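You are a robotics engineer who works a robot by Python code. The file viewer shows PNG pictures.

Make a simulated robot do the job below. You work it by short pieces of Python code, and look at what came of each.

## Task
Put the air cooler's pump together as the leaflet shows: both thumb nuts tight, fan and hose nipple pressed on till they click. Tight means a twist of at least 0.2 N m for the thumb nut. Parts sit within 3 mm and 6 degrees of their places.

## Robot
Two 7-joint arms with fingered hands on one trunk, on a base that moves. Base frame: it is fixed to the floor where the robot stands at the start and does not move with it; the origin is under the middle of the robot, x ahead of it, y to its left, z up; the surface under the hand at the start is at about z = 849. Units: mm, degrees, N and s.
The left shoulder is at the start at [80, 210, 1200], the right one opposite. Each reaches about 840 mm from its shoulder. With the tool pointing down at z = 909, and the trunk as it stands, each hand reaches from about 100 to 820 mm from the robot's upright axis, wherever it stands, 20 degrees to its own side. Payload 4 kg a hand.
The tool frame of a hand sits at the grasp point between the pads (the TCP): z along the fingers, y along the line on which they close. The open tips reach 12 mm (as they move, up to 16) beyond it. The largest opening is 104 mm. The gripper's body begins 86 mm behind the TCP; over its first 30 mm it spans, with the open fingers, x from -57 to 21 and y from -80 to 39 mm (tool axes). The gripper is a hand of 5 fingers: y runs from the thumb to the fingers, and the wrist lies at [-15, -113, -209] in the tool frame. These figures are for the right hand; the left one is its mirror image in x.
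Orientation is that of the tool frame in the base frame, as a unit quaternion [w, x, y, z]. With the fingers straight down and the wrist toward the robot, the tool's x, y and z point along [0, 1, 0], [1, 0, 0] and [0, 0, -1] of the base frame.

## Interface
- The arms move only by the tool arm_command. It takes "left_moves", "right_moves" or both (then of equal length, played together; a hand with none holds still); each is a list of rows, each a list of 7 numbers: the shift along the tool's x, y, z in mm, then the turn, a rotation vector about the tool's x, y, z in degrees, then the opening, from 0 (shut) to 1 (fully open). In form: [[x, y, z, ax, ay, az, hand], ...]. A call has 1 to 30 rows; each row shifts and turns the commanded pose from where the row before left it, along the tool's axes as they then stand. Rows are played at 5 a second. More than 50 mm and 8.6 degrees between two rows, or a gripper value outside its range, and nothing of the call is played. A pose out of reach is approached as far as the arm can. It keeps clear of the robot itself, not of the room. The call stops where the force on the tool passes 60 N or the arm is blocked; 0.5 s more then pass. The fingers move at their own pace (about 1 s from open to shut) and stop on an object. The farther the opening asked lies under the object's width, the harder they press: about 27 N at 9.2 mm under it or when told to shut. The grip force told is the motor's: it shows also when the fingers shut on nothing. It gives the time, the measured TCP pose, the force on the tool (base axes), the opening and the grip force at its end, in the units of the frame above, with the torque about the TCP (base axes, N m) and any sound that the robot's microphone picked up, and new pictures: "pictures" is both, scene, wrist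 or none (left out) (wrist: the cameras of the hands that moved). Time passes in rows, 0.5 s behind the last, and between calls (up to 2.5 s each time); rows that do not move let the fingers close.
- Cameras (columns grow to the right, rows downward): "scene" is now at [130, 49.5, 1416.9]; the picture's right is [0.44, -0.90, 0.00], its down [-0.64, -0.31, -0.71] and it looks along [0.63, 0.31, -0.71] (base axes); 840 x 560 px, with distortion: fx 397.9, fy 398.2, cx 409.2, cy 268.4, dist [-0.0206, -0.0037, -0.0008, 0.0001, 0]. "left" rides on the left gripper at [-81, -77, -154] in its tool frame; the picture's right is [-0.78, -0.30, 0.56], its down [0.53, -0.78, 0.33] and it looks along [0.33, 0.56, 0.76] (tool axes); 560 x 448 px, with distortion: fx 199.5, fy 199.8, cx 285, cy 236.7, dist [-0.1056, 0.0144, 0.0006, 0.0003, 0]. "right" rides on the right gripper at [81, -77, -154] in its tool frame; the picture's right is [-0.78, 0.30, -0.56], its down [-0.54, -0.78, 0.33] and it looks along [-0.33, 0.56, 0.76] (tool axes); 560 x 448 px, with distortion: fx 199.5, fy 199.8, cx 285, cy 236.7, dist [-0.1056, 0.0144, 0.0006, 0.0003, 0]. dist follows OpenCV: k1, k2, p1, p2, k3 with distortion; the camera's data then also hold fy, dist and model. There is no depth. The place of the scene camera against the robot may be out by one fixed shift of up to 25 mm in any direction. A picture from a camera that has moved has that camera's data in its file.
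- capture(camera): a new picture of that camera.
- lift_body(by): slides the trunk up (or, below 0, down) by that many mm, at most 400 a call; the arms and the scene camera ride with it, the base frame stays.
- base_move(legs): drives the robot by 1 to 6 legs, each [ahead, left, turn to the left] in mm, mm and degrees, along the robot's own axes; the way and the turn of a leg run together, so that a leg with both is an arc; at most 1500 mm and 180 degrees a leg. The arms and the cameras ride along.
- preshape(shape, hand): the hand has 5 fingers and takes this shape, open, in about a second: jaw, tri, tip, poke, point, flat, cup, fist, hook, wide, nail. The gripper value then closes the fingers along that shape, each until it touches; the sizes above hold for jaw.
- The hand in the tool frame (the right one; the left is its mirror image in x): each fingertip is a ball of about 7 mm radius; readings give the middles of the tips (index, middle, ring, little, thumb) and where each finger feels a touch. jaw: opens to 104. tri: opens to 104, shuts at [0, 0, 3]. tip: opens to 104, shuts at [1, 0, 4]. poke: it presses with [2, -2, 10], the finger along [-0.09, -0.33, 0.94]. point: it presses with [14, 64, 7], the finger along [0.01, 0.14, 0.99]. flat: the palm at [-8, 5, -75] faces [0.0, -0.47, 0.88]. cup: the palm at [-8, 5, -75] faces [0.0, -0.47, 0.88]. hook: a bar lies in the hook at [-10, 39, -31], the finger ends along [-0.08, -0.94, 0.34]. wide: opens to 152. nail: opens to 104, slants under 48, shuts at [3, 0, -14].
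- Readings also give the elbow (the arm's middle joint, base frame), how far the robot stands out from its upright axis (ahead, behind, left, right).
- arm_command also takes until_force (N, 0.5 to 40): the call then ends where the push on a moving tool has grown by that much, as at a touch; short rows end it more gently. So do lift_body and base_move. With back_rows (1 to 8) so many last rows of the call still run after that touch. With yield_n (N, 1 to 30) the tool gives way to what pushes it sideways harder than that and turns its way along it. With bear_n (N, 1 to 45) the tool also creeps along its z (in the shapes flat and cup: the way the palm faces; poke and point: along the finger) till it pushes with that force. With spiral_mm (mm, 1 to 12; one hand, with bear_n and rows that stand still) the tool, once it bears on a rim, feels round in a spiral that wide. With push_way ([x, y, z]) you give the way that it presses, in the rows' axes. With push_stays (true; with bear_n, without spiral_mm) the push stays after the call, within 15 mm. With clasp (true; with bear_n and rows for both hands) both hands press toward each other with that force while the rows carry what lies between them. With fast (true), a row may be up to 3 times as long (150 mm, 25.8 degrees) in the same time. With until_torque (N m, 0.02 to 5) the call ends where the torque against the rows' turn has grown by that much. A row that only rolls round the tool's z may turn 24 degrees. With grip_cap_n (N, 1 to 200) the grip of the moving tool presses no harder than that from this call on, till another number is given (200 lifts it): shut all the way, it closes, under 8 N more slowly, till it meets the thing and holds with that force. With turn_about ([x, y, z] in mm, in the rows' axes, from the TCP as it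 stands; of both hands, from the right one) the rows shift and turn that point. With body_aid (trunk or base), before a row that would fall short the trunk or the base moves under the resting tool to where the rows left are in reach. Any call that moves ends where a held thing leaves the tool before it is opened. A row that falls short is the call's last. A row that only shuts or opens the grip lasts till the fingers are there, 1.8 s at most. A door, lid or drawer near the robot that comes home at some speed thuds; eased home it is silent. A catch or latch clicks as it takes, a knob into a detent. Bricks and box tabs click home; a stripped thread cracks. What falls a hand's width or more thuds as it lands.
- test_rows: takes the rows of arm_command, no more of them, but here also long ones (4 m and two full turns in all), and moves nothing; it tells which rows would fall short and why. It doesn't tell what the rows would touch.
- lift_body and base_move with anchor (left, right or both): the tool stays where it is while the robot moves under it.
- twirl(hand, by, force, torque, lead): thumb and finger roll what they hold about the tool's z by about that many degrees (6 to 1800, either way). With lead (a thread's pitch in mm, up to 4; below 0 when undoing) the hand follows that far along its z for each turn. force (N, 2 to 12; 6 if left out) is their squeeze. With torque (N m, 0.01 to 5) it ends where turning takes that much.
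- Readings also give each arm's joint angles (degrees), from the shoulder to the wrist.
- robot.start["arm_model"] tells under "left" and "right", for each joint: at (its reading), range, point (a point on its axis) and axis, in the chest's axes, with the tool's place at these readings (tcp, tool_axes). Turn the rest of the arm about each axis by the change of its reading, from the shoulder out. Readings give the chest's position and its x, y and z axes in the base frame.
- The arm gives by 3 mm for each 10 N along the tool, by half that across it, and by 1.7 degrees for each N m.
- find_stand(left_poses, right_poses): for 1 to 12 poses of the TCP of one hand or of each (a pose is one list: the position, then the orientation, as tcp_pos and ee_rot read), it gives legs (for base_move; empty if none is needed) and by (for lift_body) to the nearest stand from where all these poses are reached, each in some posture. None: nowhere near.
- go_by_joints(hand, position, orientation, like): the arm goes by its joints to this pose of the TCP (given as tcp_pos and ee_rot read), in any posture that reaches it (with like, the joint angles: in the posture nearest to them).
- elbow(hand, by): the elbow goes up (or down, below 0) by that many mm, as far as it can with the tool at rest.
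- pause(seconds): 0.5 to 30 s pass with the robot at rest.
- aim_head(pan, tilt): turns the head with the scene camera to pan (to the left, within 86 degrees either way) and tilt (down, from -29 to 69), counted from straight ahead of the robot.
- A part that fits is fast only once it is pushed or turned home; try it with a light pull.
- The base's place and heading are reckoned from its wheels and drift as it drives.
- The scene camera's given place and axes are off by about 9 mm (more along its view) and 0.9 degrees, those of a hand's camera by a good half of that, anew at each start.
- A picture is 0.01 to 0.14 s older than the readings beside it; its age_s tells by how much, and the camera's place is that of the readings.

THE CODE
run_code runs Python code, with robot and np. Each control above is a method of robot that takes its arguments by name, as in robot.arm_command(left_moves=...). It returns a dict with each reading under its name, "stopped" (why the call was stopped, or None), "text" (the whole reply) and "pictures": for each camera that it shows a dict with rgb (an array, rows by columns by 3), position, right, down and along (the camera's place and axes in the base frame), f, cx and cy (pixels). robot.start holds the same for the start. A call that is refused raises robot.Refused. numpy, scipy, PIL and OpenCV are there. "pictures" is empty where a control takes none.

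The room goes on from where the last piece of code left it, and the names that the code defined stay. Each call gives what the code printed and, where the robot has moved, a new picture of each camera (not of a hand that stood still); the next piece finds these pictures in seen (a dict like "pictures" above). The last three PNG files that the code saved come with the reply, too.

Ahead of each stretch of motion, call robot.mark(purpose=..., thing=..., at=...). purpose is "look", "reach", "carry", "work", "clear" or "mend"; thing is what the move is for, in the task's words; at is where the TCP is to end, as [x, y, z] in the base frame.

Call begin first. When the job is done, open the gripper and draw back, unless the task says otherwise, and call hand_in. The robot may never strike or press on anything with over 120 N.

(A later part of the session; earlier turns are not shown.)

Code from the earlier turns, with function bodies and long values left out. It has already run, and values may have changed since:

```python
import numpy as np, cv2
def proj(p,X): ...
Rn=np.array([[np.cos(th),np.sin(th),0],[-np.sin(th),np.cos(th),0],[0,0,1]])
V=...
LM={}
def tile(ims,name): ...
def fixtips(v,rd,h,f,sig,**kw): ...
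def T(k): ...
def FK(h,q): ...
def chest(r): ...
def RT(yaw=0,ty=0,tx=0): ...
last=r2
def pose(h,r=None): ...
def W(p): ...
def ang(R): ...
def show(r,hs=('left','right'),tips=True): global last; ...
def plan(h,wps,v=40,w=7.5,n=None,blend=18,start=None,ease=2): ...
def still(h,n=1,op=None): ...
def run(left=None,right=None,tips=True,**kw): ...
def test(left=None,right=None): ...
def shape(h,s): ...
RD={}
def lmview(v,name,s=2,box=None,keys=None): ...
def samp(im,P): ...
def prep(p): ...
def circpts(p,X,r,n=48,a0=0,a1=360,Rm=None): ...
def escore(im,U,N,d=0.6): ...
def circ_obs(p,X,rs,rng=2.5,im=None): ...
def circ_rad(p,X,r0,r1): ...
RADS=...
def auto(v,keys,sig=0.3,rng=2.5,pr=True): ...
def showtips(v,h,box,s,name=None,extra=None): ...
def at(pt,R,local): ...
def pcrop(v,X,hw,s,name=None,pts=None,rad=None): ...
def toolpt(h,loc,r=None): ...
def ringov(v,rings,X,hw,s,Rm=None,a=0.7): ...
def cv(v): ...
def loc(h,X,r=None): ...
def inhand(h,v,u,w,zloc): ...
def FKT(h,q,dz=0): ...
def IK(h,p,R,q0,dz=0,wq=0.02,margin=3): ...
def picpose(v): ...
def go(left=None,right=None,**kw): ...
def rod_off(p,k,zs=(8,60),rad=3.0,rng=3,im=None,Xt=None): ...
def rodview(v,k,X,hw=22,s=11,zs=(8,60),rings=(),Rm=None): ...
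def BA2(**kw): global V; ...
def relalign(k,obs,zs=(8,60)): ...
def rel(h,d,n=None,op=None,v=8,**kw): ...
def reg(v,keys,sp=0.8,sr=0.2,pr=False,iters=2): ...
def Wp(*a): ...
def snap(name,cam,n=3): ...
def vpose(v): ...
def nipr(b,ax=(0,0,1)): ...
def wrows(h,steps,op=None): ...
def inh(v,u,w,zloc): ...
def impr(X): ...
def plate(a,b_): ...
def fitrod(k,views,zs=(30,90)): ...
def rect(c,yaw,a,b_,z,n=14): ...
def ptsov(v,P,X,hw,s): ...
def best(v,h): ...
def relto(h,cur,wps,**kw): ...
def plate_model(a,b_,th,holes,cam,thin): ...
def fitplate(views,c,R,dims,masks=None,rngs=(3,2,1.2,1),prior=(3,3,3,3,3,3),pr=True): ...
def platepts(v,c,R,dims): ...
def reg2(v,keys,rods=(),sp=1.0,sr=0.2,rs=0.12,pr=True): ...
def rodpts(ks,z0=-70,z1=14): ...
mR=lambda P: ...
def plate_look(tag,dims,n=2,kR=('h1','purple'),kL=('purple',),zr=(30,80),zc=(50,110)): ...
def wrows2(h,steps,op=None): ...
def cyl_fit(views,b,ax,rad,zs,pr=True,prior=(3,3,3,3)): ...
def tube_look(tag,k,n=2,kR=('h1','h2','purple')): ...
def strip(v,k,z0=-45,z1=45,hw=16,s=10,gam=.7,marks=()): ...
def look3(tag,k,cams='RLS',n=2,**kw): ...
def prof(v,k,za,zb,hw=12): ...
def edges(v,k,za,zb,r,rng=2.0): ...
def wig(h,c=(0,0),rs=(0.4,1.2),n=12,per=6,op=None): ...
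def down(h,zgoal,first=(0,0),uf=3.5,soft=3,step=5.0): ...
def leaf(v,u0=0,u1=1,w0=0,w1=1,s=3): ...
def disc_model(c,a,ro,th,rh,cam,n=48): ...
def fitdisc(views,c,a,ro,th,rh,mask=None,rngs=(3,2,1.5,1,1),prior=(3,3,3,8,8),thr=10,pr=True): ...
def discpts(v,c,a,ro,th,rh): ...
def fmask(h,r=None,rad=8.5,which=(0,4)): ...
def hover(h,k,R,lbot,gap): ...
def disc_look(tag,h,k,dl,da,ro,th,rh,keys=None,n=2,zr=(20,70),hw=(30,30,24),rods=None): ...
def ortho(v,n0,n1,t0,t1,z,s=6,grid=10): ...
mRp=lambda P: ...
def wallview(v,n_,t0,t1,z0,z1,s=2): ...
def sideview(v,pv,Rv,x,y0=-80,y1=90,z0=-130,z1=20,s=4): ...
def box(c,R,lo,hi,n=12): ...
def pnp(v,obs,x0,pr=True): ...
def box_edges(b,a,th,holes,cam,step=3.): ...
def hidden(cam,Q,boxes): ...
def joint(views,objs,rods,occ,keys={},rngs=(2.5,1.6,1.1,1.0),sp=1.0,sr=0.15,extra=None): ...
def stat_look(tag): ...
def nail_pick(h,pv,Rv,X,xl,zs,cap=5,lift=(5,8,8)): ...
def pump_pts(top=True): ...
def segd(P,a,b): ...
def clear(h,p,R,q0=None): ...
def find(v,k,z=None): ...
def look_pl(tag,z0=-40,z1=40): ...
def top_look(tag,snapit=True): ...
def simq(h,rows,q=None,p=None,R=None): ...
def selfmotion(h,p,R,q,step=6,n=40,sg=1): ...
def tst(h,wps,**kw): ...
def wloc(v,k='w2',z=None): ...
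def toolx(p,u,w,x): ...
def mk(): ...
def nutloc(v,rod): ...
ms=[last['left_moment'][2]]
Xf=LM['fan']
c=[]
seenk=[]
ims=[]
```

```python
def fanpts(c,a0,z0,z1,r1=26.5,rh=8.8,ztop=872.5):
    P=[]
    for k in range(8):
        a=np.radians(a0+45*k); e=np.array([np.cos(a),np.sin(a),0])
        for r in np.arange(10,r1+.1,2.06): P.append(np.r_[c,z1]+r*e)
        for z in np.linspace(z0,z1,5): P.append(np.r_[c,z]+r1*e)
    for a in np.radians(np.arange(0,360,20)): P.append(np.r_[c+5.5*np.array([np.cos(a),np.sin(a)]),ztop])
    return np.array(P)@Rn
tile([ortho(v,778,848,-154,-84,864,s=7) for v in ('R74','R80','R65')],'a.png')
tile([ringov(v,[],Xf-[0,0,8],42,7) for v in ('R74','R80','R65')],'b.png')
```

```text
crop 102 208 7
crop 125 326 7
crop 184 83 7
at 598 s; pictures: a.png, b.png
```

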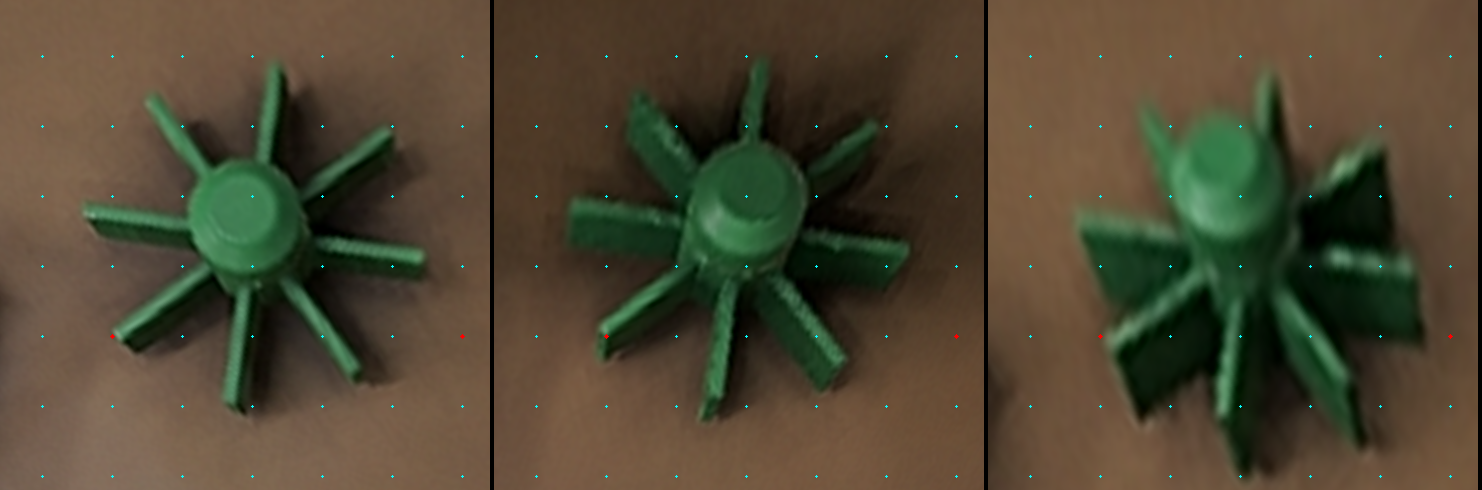

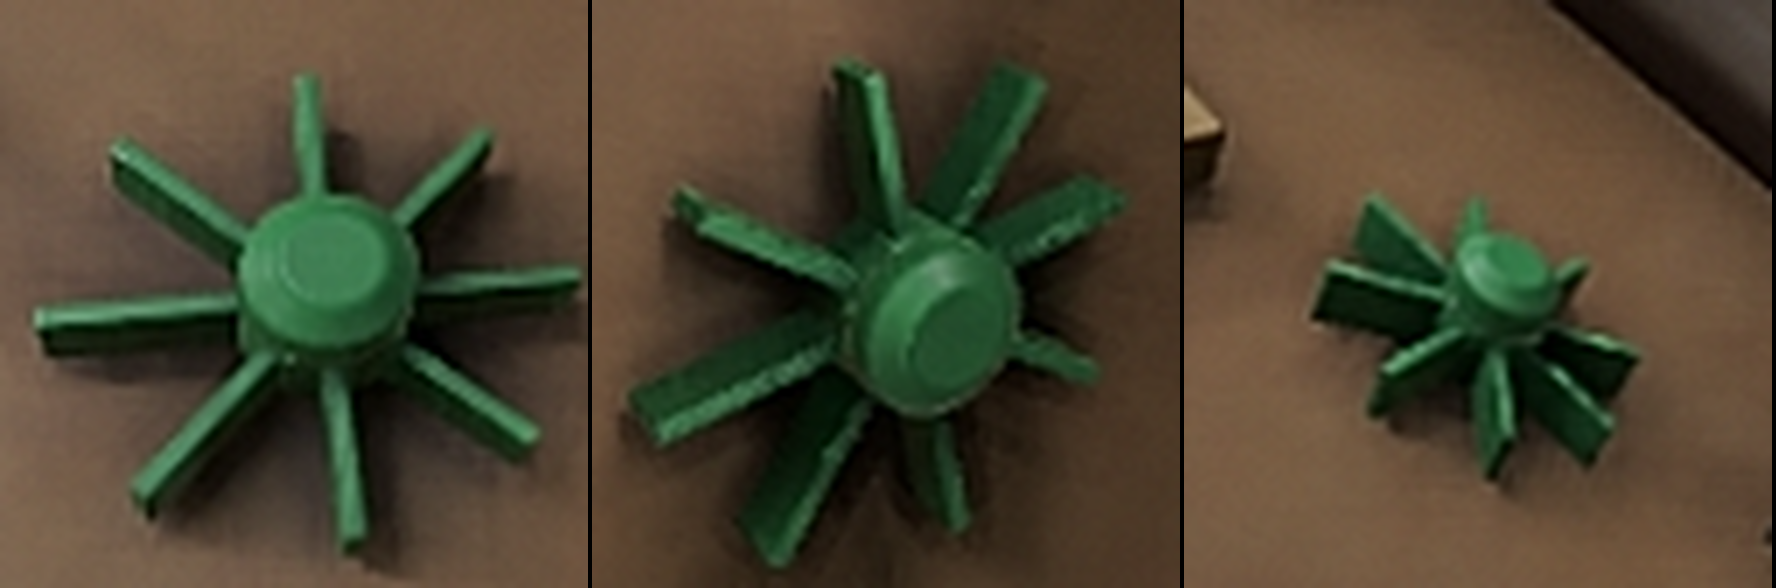

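```python
robot.mark(purpose='clear',thing='second thumb nut',at=W([725,250,990]))
run(left=still('left',1,36),tips=False)
p,R=pose('left'); oL=np.array([725,250,990.]); Rf=RT(59.8); hvf=np.array([813.6,-119.6,896])
rowsL=plan('left',[(p+[0,0,18],None,38),(p+[0,6,34],RT(-60),38),((705,215,1072),RT(-60),38),(oL+[0,0,25],RT(-60),38),(oL,RT(-60),38)],v=30)
rowsR=plan('right',[(hvf+[-12,0,45],RT(63),62),(hvf,Rf,62)],n=len(rowsL))
robot.mark(purpose='reach',thing='fan',at=W(np.r_[hvf[:2],863]))
go(rowsL,rowsR)
shape('right','tip')
snap('R139','right');snap('L139','left');snap('S139','scene',2)
tile([ortho('R139',778,848,-154,-84,864,s=8),ringov('L139',[],LM['rodC']-[0,0,20],55,7)],'a.png')
print(vpose('R139')[0])
```

```text
t=599.5 stopped=None
left T [ 685.59  127.6  1039.8 ] yaw,ty,tx [-62.04  -0.21   0.09] F [ 0.09 -0.03 -0.4 ] M [-0.01  0.   -0.01] open 35.2 grip 0.1 tip
  >> left_mean force: [0.47, 0.0, -0.37]
  >> right_mean force: [-0.19, 0.16, 0.14]
  >> left joints allow a turn about the tool's z of: [160.0, -240.0]
t=602.6 stopped=None
left T [723.31 250.79 990.4 ] yaw,ty,tx [-60.14   0.1   -0.05] F [-0.2  -0.25  1.7 ] M [0.01 0.01 0.02] open 36.7 grip 0.1 tip
  tips [[0.4, 25.7, 4.2], [7.2, -3.9, -47.7], [25.1, -6.8, -56.5], [36.4, -8.0, -62.3], [0.3, -27.0, 3.3]] q [15.5, 26.9, -3.9, 84.5, 37.0, -96.5, -63.0] elb [ 410.37  302.27 1073.9 ]
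right T [ 812.75 -120.14  897.3 ] yaw,ty,tx [59.92  0.23  0.02] F [-0.36  0.46 -0.6 ] M [ 0.02 -0.04  0.  ] open 63.2 grip 0.0 tri
  tips [[8.4, 38.2, 3.4], [-7.3, 38.1, 3.5], [-24.8, -7.0, -55.6], [-37.2, -7.9, -61.9], [0.6, -39.3, 3.1]] q [29.4, 45.6, -49.4, 47.8, 66.5, -63.5, -64.7] elb [ 469.11 -264.04 1129.  ]
  >> left joints allow a turn about the tool's z of: [140.0, -250.0]
  >> right joints allow a turn about the tool's z of: [160.0, -30.0]
t=603.5 stopped=None
right T [ 812.71 -120.23  897.3 ] yaw,ty,tx [59.92  0.23  0.02] F [-0.82 -0.76 -0.6 ] M [0.   0.   0.02] open 92.2 grip 0.1 tip
  tips [[-0.2, 58.7, 2.4], [-8.6, -4.4, -42.5], [-24.8, -7.0, -55.6], [-37.2, -7.9, -61.9], [-0.9, -58.6, 2.4]] q [29.4, 45.6, -49.4, 47.8, 66.5, -63.6, -64.7] elb [ 469.11 -264.04 1129.  ]
crop 256 39 7
[ 813.12 -118.36  896.47]
at 605 s; pictures: scene, right, left, a.png
```

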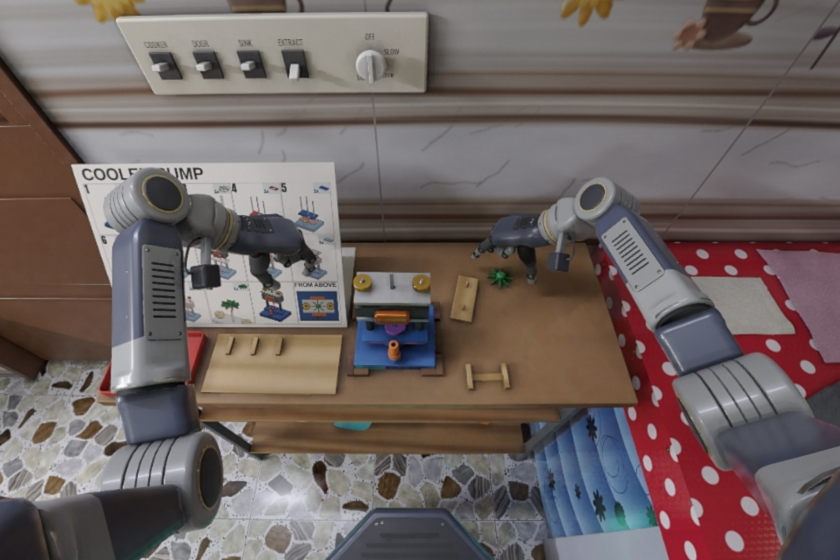

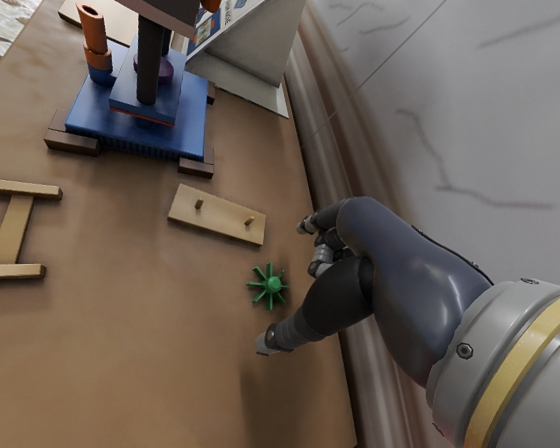

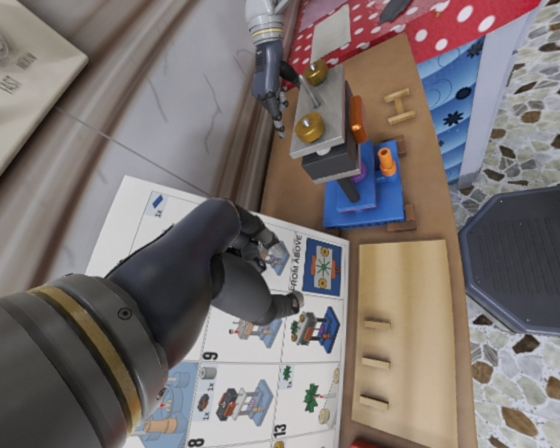

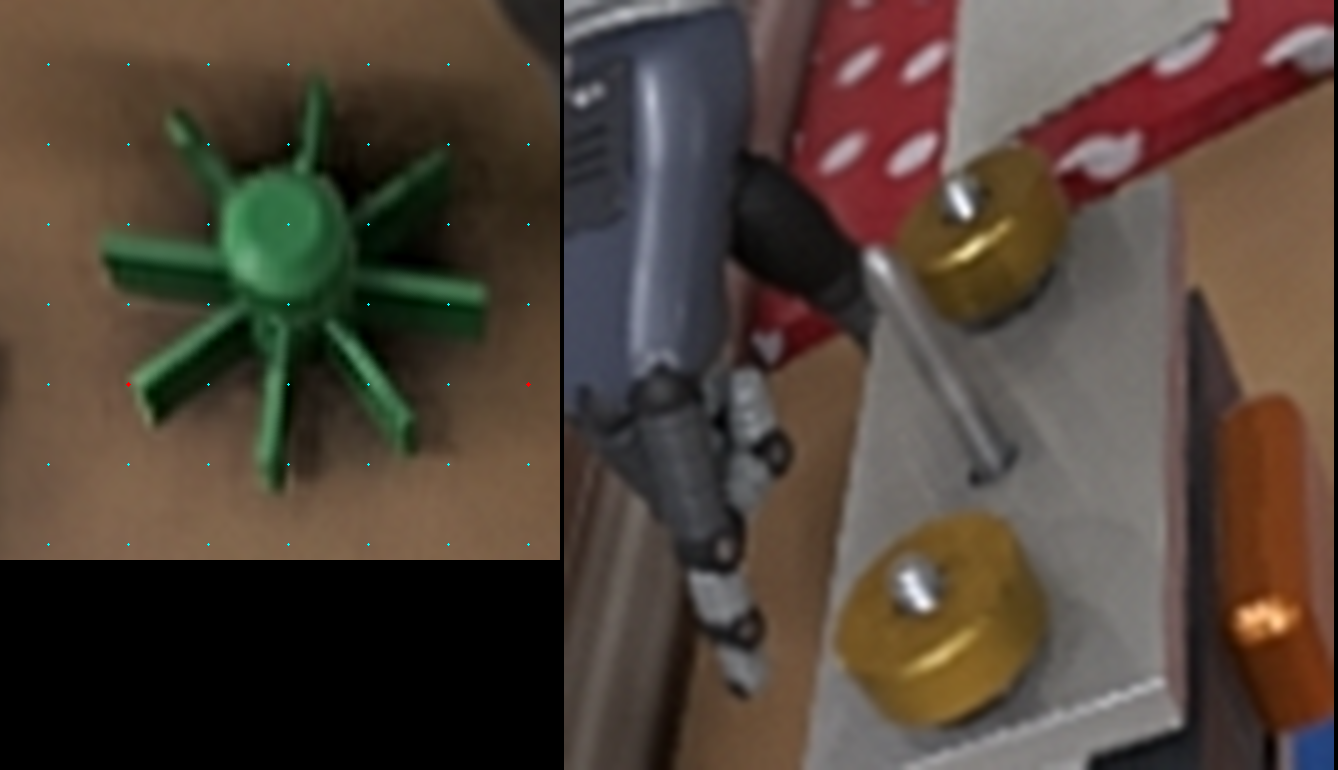

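```python
p,R=pose('right'); cur=np.r_[p[:2],896.9]; d=np.array([1.3,-1.7,0])
go(right=relto('right',cur,[(cur+d+[0,0,-14],RT(60.3),58),(np.r_[(cur+d)[:2],863.5],RT(60.3),46)],v=10))
snap('R140','right'); pv,Rv=vpose('R140'); print(pv)
tile([ortho('R140',769,859,-165,-75,864,s=8),ringov('R140',[],LM['fan'],45,8)],'a.png')
```

```text
t=608.9 stopped=None
right T [ 815.65 -122.07  864.6 ] yaw,ty,tx [60.03 -0.48  0.19] F [-0.42 -0.27  0.1 ] M [0.03 0.01 0.03] open 42.5 grip 0.0 tip
  tips [[0.4, 24.2, 4.5], [-9.3, -4.1, -48.6], [-24.8, -7.0, -55.6], [-36.8, -7.4, -63.2], [-0.2, -30.2, 2.4]] q [27.3, 45.5, -50.3, 40.8, 69.6, -58.8, -70.2] elb [ 473.08 -256.56 1130.8 ]
  >> right joints allow a turn about the tool's z of: [150.0, -20.0]
[ 814.77 -120.91  864.17]
crop 244 228 8
at 609 s; pictures: scene, right, a.png
```

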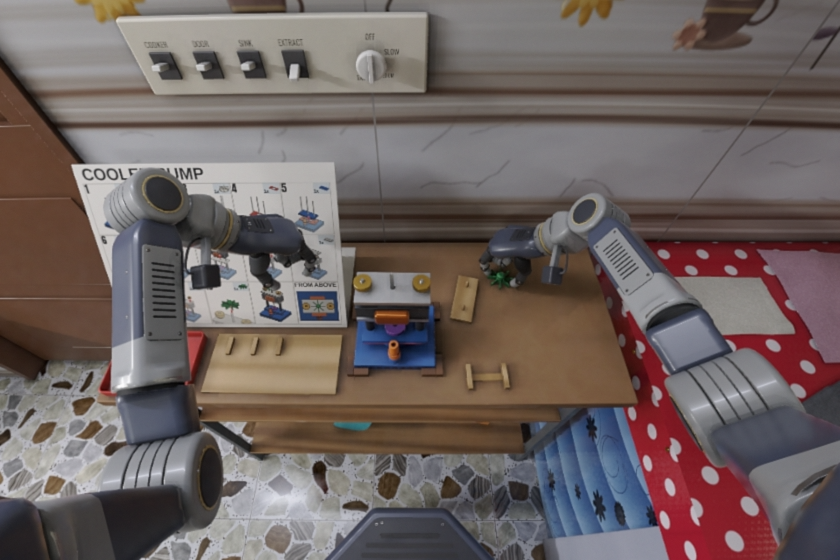

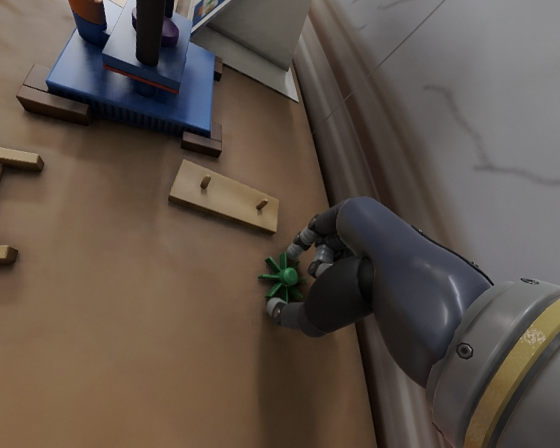

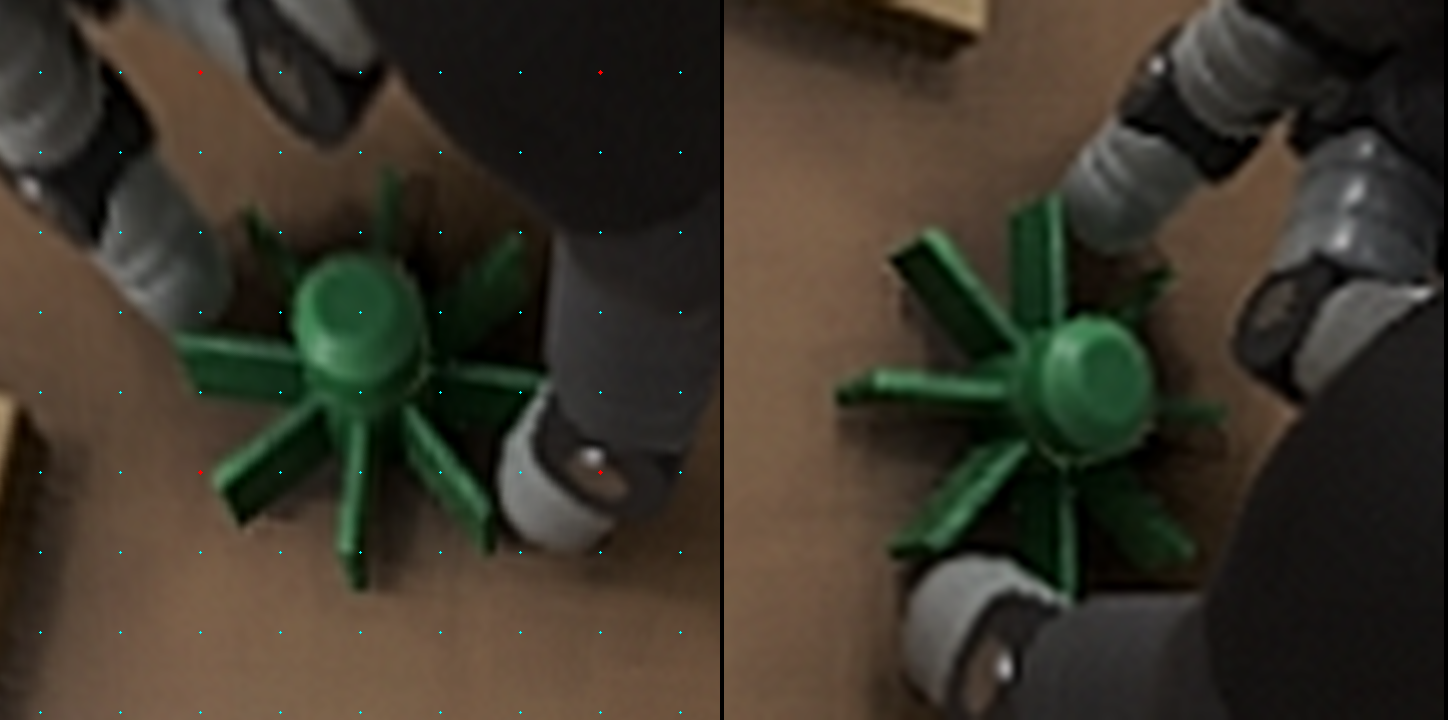

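```python
run(right=[[0,0,1.2,0,0,0,36/104]]+still('right',2,0),grip_cap_n=12)
p,R=pose('right'); R3=RT(48); hv=np.array([684.0,86.0,p[2]+(1064-851.5)])
rows=wrows('right',[(0,0,6),(0,0,12)],0)+plan('right',[(p+[-8,8,85],RT(59),0),((765,-45,1050),RT(55),0),((705,55,hv[2]+20),RT(50),0),(hv+[0,0,12],R3,0),(hv,R3,0)],start=(p+[0,0,18],R),v=38)
robot.mark(purpose='carry',thing='fan',at=W(hv-[0,0,18]))
test(right=rows)
if last['right_opening']>15:
    go(right=rows)
    look3('141','rodC',cams='RLS',n=2,z0=-40,z1=45,hw=30,s=10)
```

```text
t=610.4 stopped=None
right T [ 815.88 -122.05  864.2 ] yaw,ty,tx [60.03 -0.48  0.19] F [-0.39  0.68  2.9 ] M [-0.01 -0.05  0.02] open 10.3 grip 0.1 tip
  tips [[0.3, 17.2, 6.2], [-8.5, -4.4, -47.0], [-25.2, -6.5, -54.4], [-36.9, -8.2, -60.5], [-0.8, -19.9, 4.4]] q [27.2, 45.6, -50.2, 40.5, 69.7, -58.7, -70.4] elb [ 472.68 -255.34 1127.3 ]
  >> left_mean force: [0.06, -0.12, 0.05]
  >> right_mean force: [0.13, 0.14, 0.42]
  >> right_touch: [[0.3, 15.1, 5.5], -, -, -, [-0.2, -16.2, 3.7]]
  >> right joints allow a turn about the tool's z of: [150.0, -20.0]
14 rows: every row is in reach
right fingertips at the last pose, as now bent (base frame): [[616.0, 334.0, 1071.0], [617.0, 311.0, 1124.0], [631.0, 303.0, 1132.0], [642.0, 297.0, 1138.0], [603.0, 301.0, 1073.0]]
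at 610 s; pictures: scene, right
```

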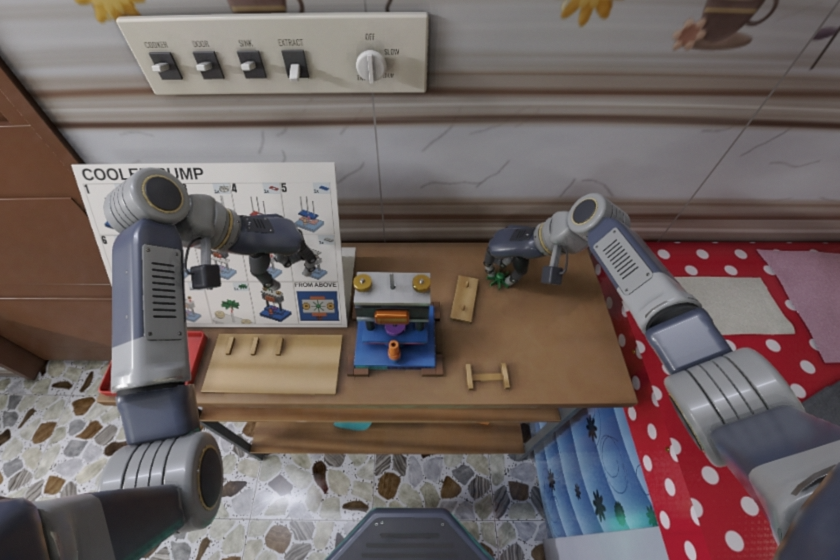

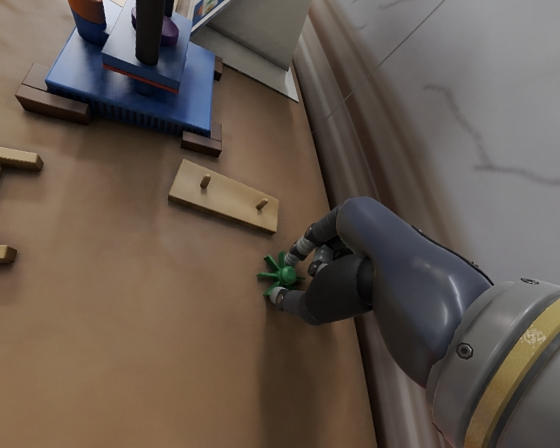

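```python
run(right=still('right',1,0),grip_cap_n=12)
snap('R141a','right',2)
tile([ringov('R141a',[],LM['fan'],45,8)],'b.png')
p,R=pose('right'); hv=np.array([684.0,86.0,p[2]+(1064-851.5)])
rows=wrows('right',[(0,0,6),(0,0,12)],0)+plan('right',[(p+[-8,8,85],RT(59),0),((765,-45,1050),RT(55),0),((705,55,hv[2]+20),RT(50),0),(hv+[0,0,12],R3,0),(hv,R3,0)],start=(p+[0,0,18],R),v=38)
tp=last['right_fingertips']
if last['right_gripper_force']>6 and tp[0][1]-tp[4][1]>28:
    go(right=rows)
    look3('141','rodC',cams='RLS',n=2,z0=-40,z1=45,hw=30,s=10)
```

```text
t=611.1 stopped=None
right T [ 816.59 -120.71  864.6 ] yaw,ty,tx [60.03 -0.48  0.19] F [ 0.28 -0.1   2.9 ] M [ 0.01 -0.    0.03] open 0.1 grip 12.0 tip
  tips [[0.1, 13.6, 6.8], [-8.3, -3.8, -47.6], [-25.2, -6.5, -54.4], [-35.6, -7.6, -61.5], [-0.7, -17.9, 5.4]] q [27.2, 45.6, -50.2, 40.6, 69.7, -58.8, -70.2] elb [ 472.68 -255.34 1127.3 ]
  >> left_mean force: [0.06, 0.22, 0.08]
  >> right_mean force: [-0.44, 0.17, 3.2]
  >> right_touch: [[-0.1, 11.9, 6.0], -, -, -, [-1.0, -16.8, 5.0]]
  >> right joints allow a turn about the tool's z of: [150.0, -20.0]
crop 243 229 8
t=614.6 stopped=None
right T [ 682.75   83.63 1075.8 ] yaw,ty,tx [48.12  0.43  0.2 ] F [-0.32  0.01 -0.6 ] M [ 0.   -0.02  0.01] open 0.1 grip 12.2 tip
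  tips [[0.8, 10.5, 5.7], [-9.0, -3.5, -57.7], [-25.2, -5.8, -64.8], [-37.6, -5.4, -70.8], [-2.7, -18.6, 5.0]] q [18.9, 45.2, -59.6, 100.4, 39.3, -82.1, 7.6] elb [ 487.78 -233.44 1130.8 ]
  >> right_touch: [[1.8, 8.4, 5.8], -, -, -, [-3.3, -16.1, 6.2]]
  >> right joints allow a turn about the tool's z of: [70.0, -170.0]
R141 right of picture = (n,t) [ 0.04 -1.  ]
L141 right of picture = (n,t) [-0.94 -0.35]
S141 right of picture = (n,t) [ 0.09 -1.  ]
at 615 s; pictures: scene, right, b.png, a.png
```

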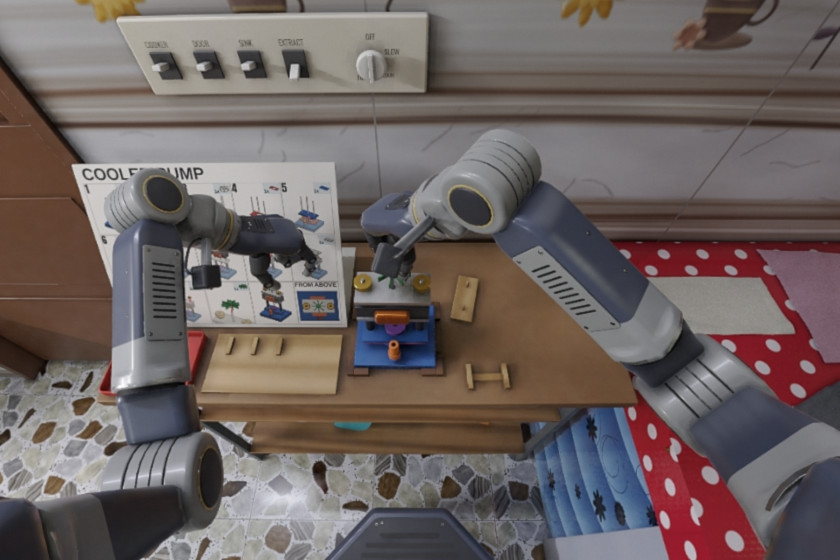

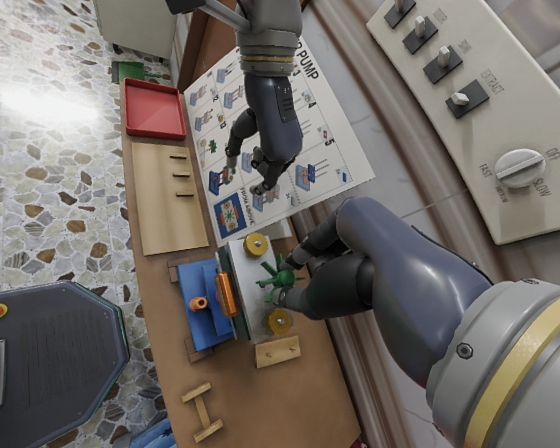

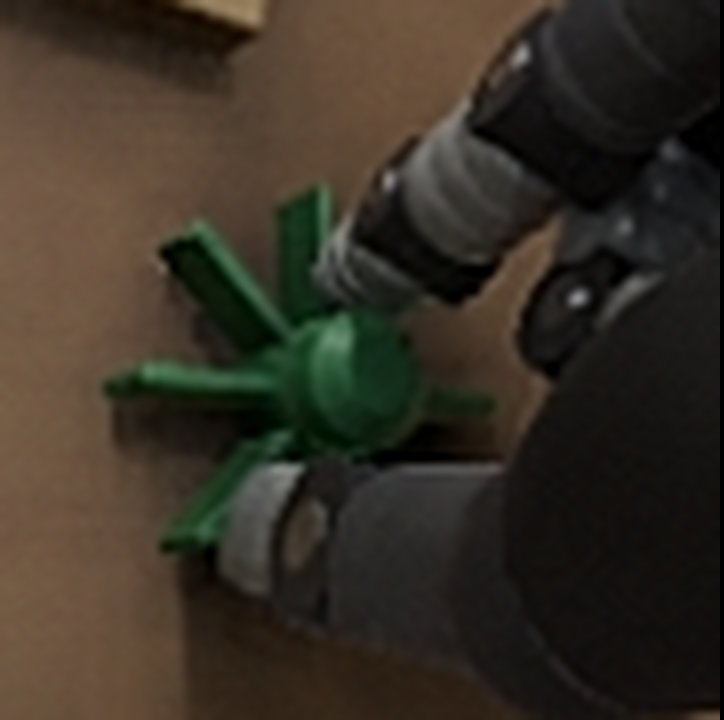

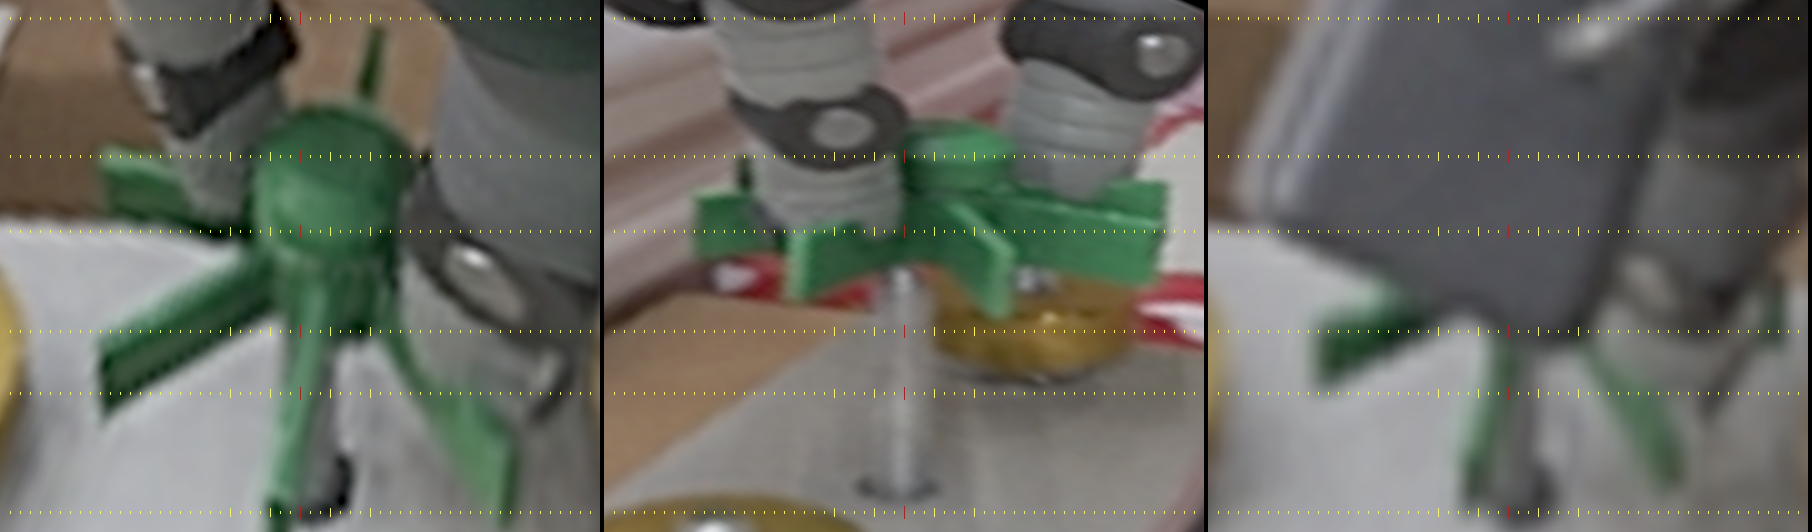

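```python
go(right=wrows('right',[(2.3,2.3,0)]))
look3('142','rodC',cams='RL',n=2,z0=-40,z1=45,hw=30,s=13)
```

```text
t=615.0 stopped=None
right T [ 685.56   87.17 1076.8 ] yaw,ty,tx [48.12  0.43  0.2 ] F [-0.83  1.48 -0.6 ] M [-0.03  0.    0.  ] open 0.1 grip 12.4 tip
  tips [[0.8, 10.5, 5.7], [-9.0, -3.5, -57.7], [-25.2, -5.8, -64.8], [-37.6, -5.4, -70.8], [-2.7, -18.6, 5.0]] q [18.3, 45.6, -59.4, 99.7, 39.5, -81.9, 7.7] elb [ 489.71 -233.41 1133.4 ]
  >> right_touch: [[0.9, 8.2, 6.2], -, -, -, [-3.2, -15.8, 5.5]]
  >> right joints allow a turn about the tool's z of: [70.0, -170.0]
R142 right of picture = (n,t) [ 0.01 -1.  ]
L142 right of picture = (n,t) [-0.94 -0.35]
at 615 s; pictures: scene, right, a.png
```

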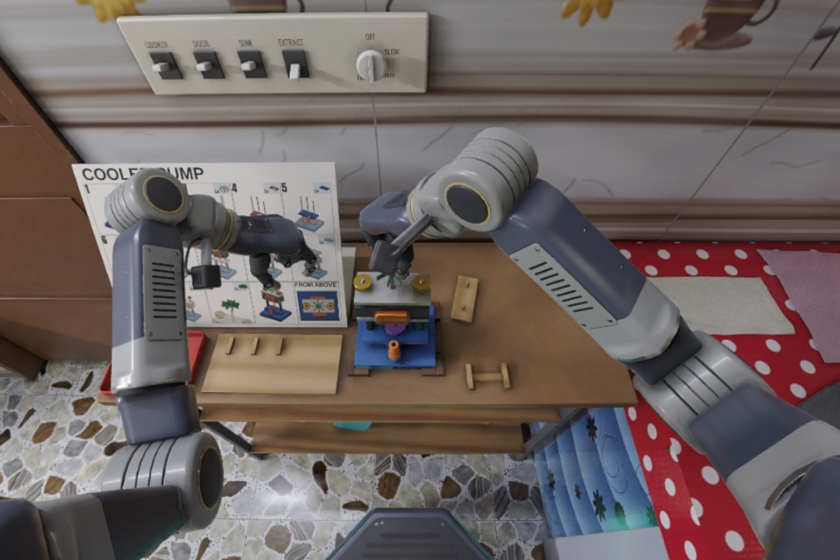

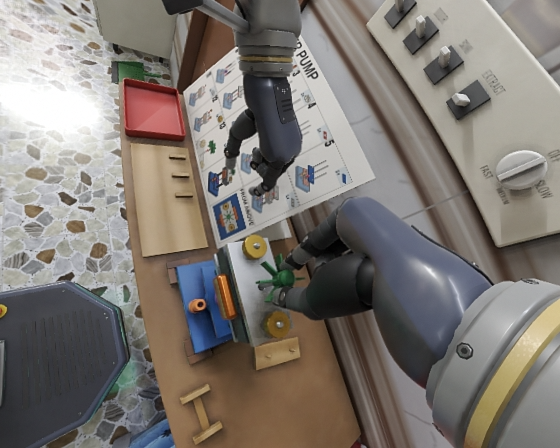

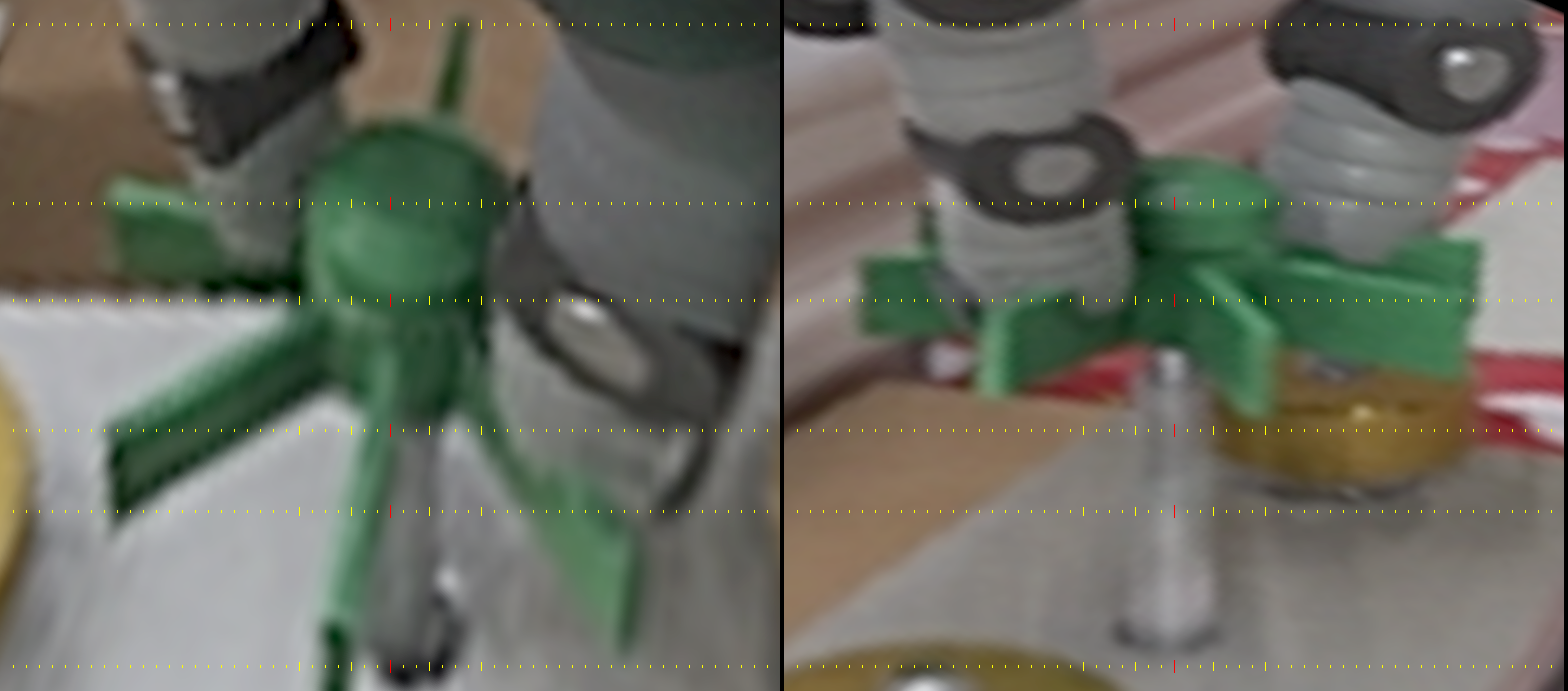

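```python
robot.mark(purpose='work',thing='fan',at=W(pose('right')[0]-[0,0,18]))
go(right=wrows('right',[(0.25,0,-1.5),(0,0,-2),(0,0,-2),(0,0,-2)]+[(0,0,-2.5)]*6),until_force=4)
look3('143','rodC',cams='RL',n=2,z0=-45,z1=35,hw=30,s=13)
```

```text
t=617.5 stopped=stopped in row 10 (right hand): the force on the tool changed by as much as was asked; the commanded pose now lies on the row's line, as far along as the tool got
right T [ 685.83   87.6  1060.7 ] yaw,ty,tx [48.12  0.43  0.2 ] F [ 1.05 -0.61  0.  ] M [ 0.04  0.   -0.02] open 0.1 grip 8.1 tip
  tips [[1.9, 7.8, 5.0], [-7.7, -1.2, -58.5], [-24.9, -3.8, -64.4], [-38.8, -4.7, -69.7], [-2.5, -14.8, 5.3]] q [19.1, 43.2, -60.6, 99.1, 37.7, -79.8, 6.6] elb [ 480.91 -233.54 1121.5 ]
  >> right_touch: [[2.5, 5.9, 3.8], -, -, -, -]
  >> right joints allow a turn about the tool's z of: [70.0, -170.0]
  >> stopped in row 10 (right hand): the force on the tool changed by as much as was asked; the commanded pose now lies on the row's line, as far along as the tool got
R143 right of picture = (n,t) [ 0.02 -1.  ]
L143 right of picture = (n,t) [-0.94 -0.35]
at 617 s; pictures: scene, right, a.png
```

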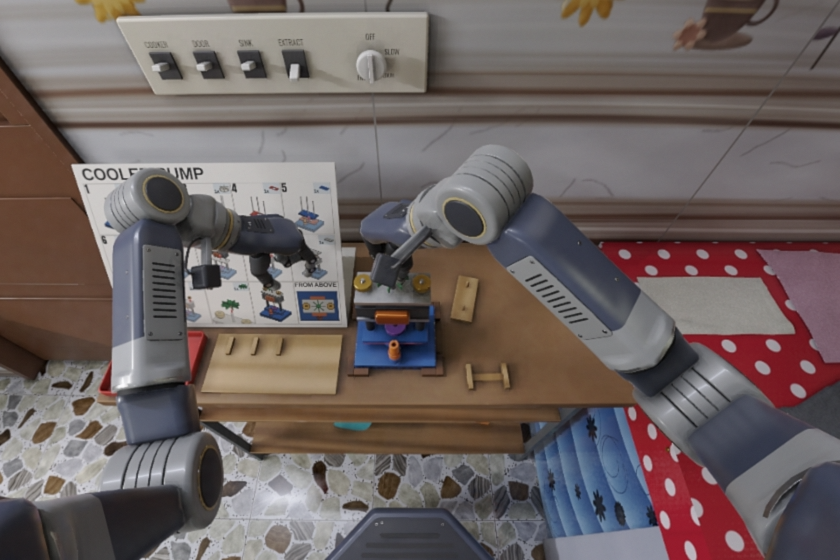

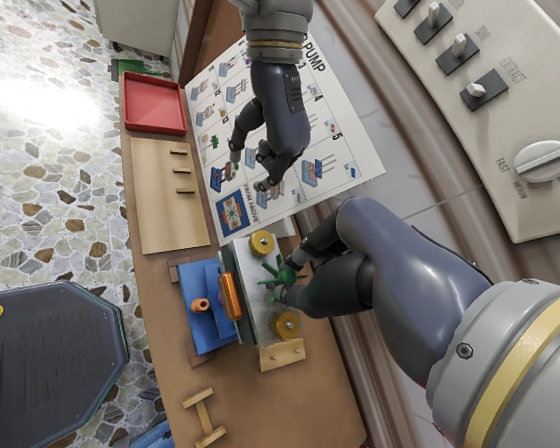

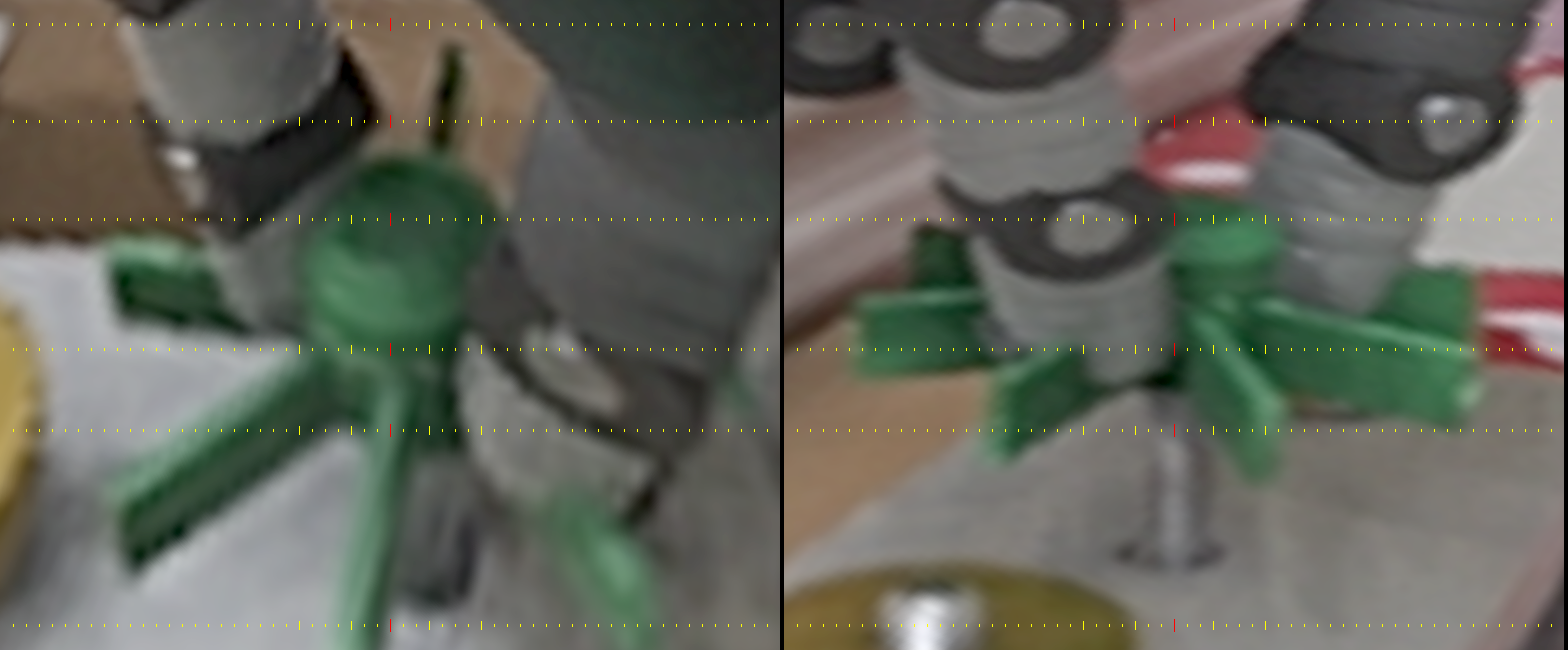

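```python
r=go(right=wrows('right',[(0,0,-1.5)]*6),until_force=25)
look3('144','rodC',cams='RL',n=2,z0=-45,z1=35,hw=30,s=13)
```

```text
t=619.1 stopped=None
right T [ 684.63   87.83 1056.6 ] yaw,ty,tx [48.12  0.61 -0.12] F [ 0.47 -0.17 12.4 ] M [0.08 0.12 0.07] open 0.1 grip 11.9 tip
  tips [[1.9, 4.7, 3.9], [-8.9, -3.4, -58.1], [-24.9, -3.8, -64.4], [-39.3, -6.2, -69.5], [-6.3, -13.3, 3.1]] q [19.2, 42.5, -60.7, 98.6, 37.4, -78.9, 6.1] elb [ 475.32 -228.79 1121.9 ]
  >> right_touch: [[1.6, 3.9, 4.1], -, -, -, [-2.3, -5.9, 4.4]]
  >> right joints allow a turn about the tool's z of: [80.0, -170.0]
  >> heard: snap
R144 right of picture = (n,t) [ 0. -1.]
L144 right of picture = (n,t) [-0.94 -0.35]
at 619 s; pictures: scene, right, a.png
```

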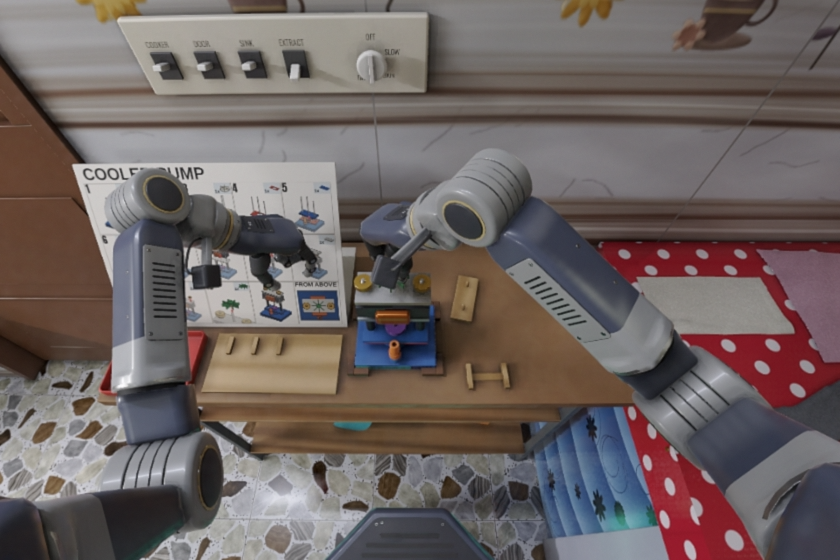

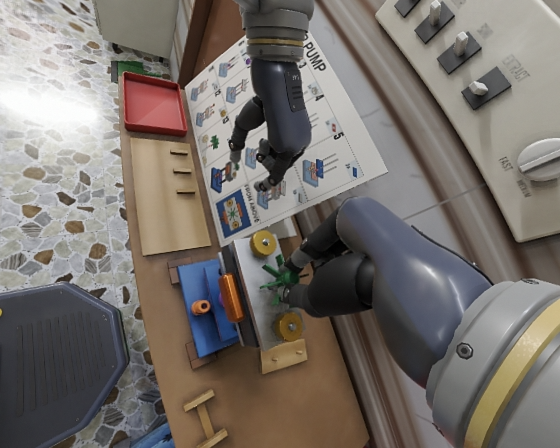

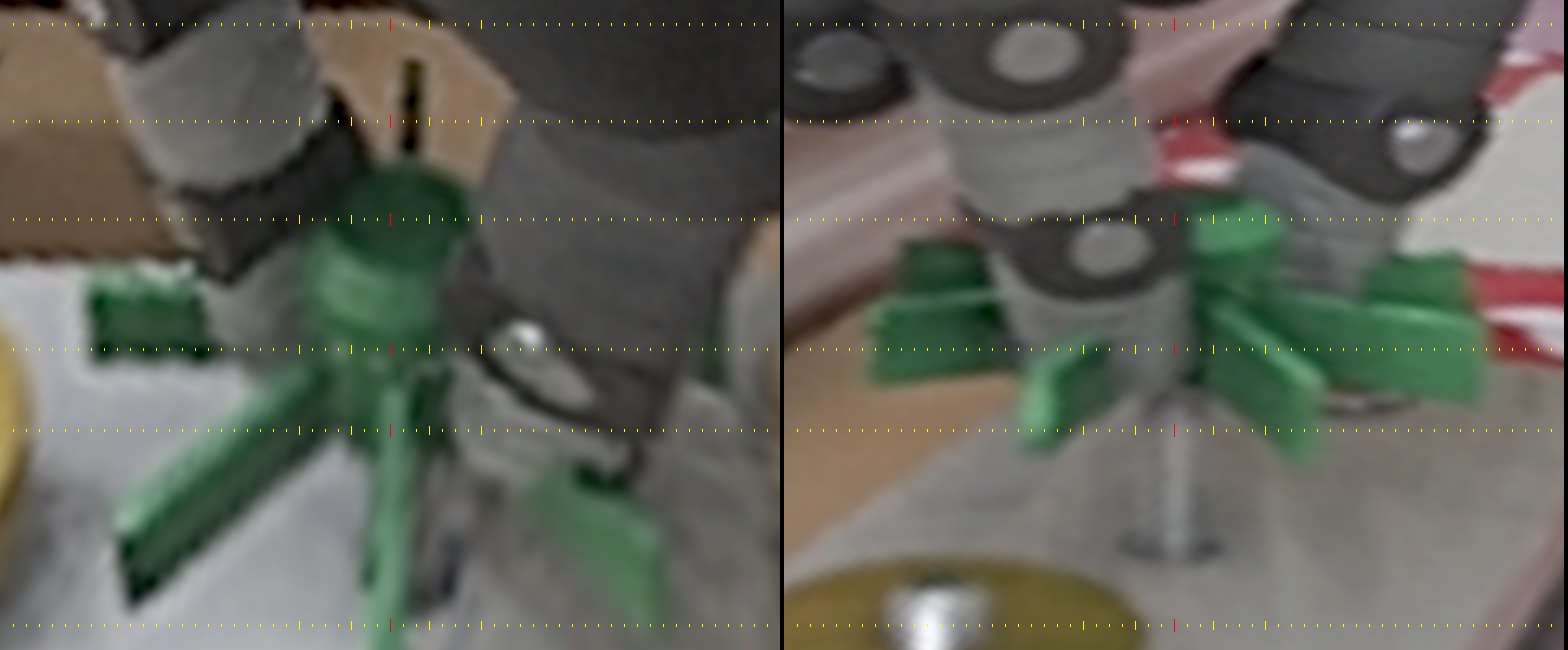

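```python
s=set()
for k,r in RD.items():
    for ln in r['text'].split('\n'):
        if 'heard' in ln and (r['time'],ln) not in s: s.add((r['time'],ln)); print(k,r['time'],ln)
```

```text
L17 62.1 heard: snap
R42 123.8 heard: thud
R144 619.1 heard: snap
at 619 s; pictures: none, as the robot has not moved
```

```python
r=go(right=wrows('right',[(0,0,2.5),(0,0,2.5),(0,0,1.5)])+still('right',2))
if last['right_contact_force'][2]>-2.5:
    r=go(right=wrows('right',[(0,0,1),(0,0,1)])+still('right',2))
look3('145','rodC',cams='RL',n=2,z0=-45,z1=35,hw=30,s=13)
```

```text
t=620.4 stopped=None
right T [ 684.96   87.28 1056.6 ] yaw,ty,tx [48.35  0.58 -0.01] F [ 0.53  2.58 -2.8 ] M [0.11 0.14 0.09] open 0.1 grip 12.4 tip
  tips [[2.1, 5.0, 4.7], [-8.9, -1.9, -57.9], [-24.9, -3.8, -64.4], [-39.3, -6.2, -69.5], [-7.4, -15.9, 5.0]] q [19.4, 42.4, -60.7, 98.9, 37.6, -79.0, 5.8] elb [ 475.1  -230.52 1121.3 ]
  >> left_mean force: [-0.32, -0.21, 0.05]
  >> right_mean force: [-0.46, 1.12, -2.73]
  >> right_touch: [[1.8, 4.8, 3.8], -, -, -, -]
  >> right joints allow a turn about the tool's z of: [80.0, -170.0]
R145 right of picture = (n,t) [ 0.01 -1.  ]
L145 right of picture = (n,t) [-0.94 -0.35]
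at 620 s; pictures: scene, a.png
```

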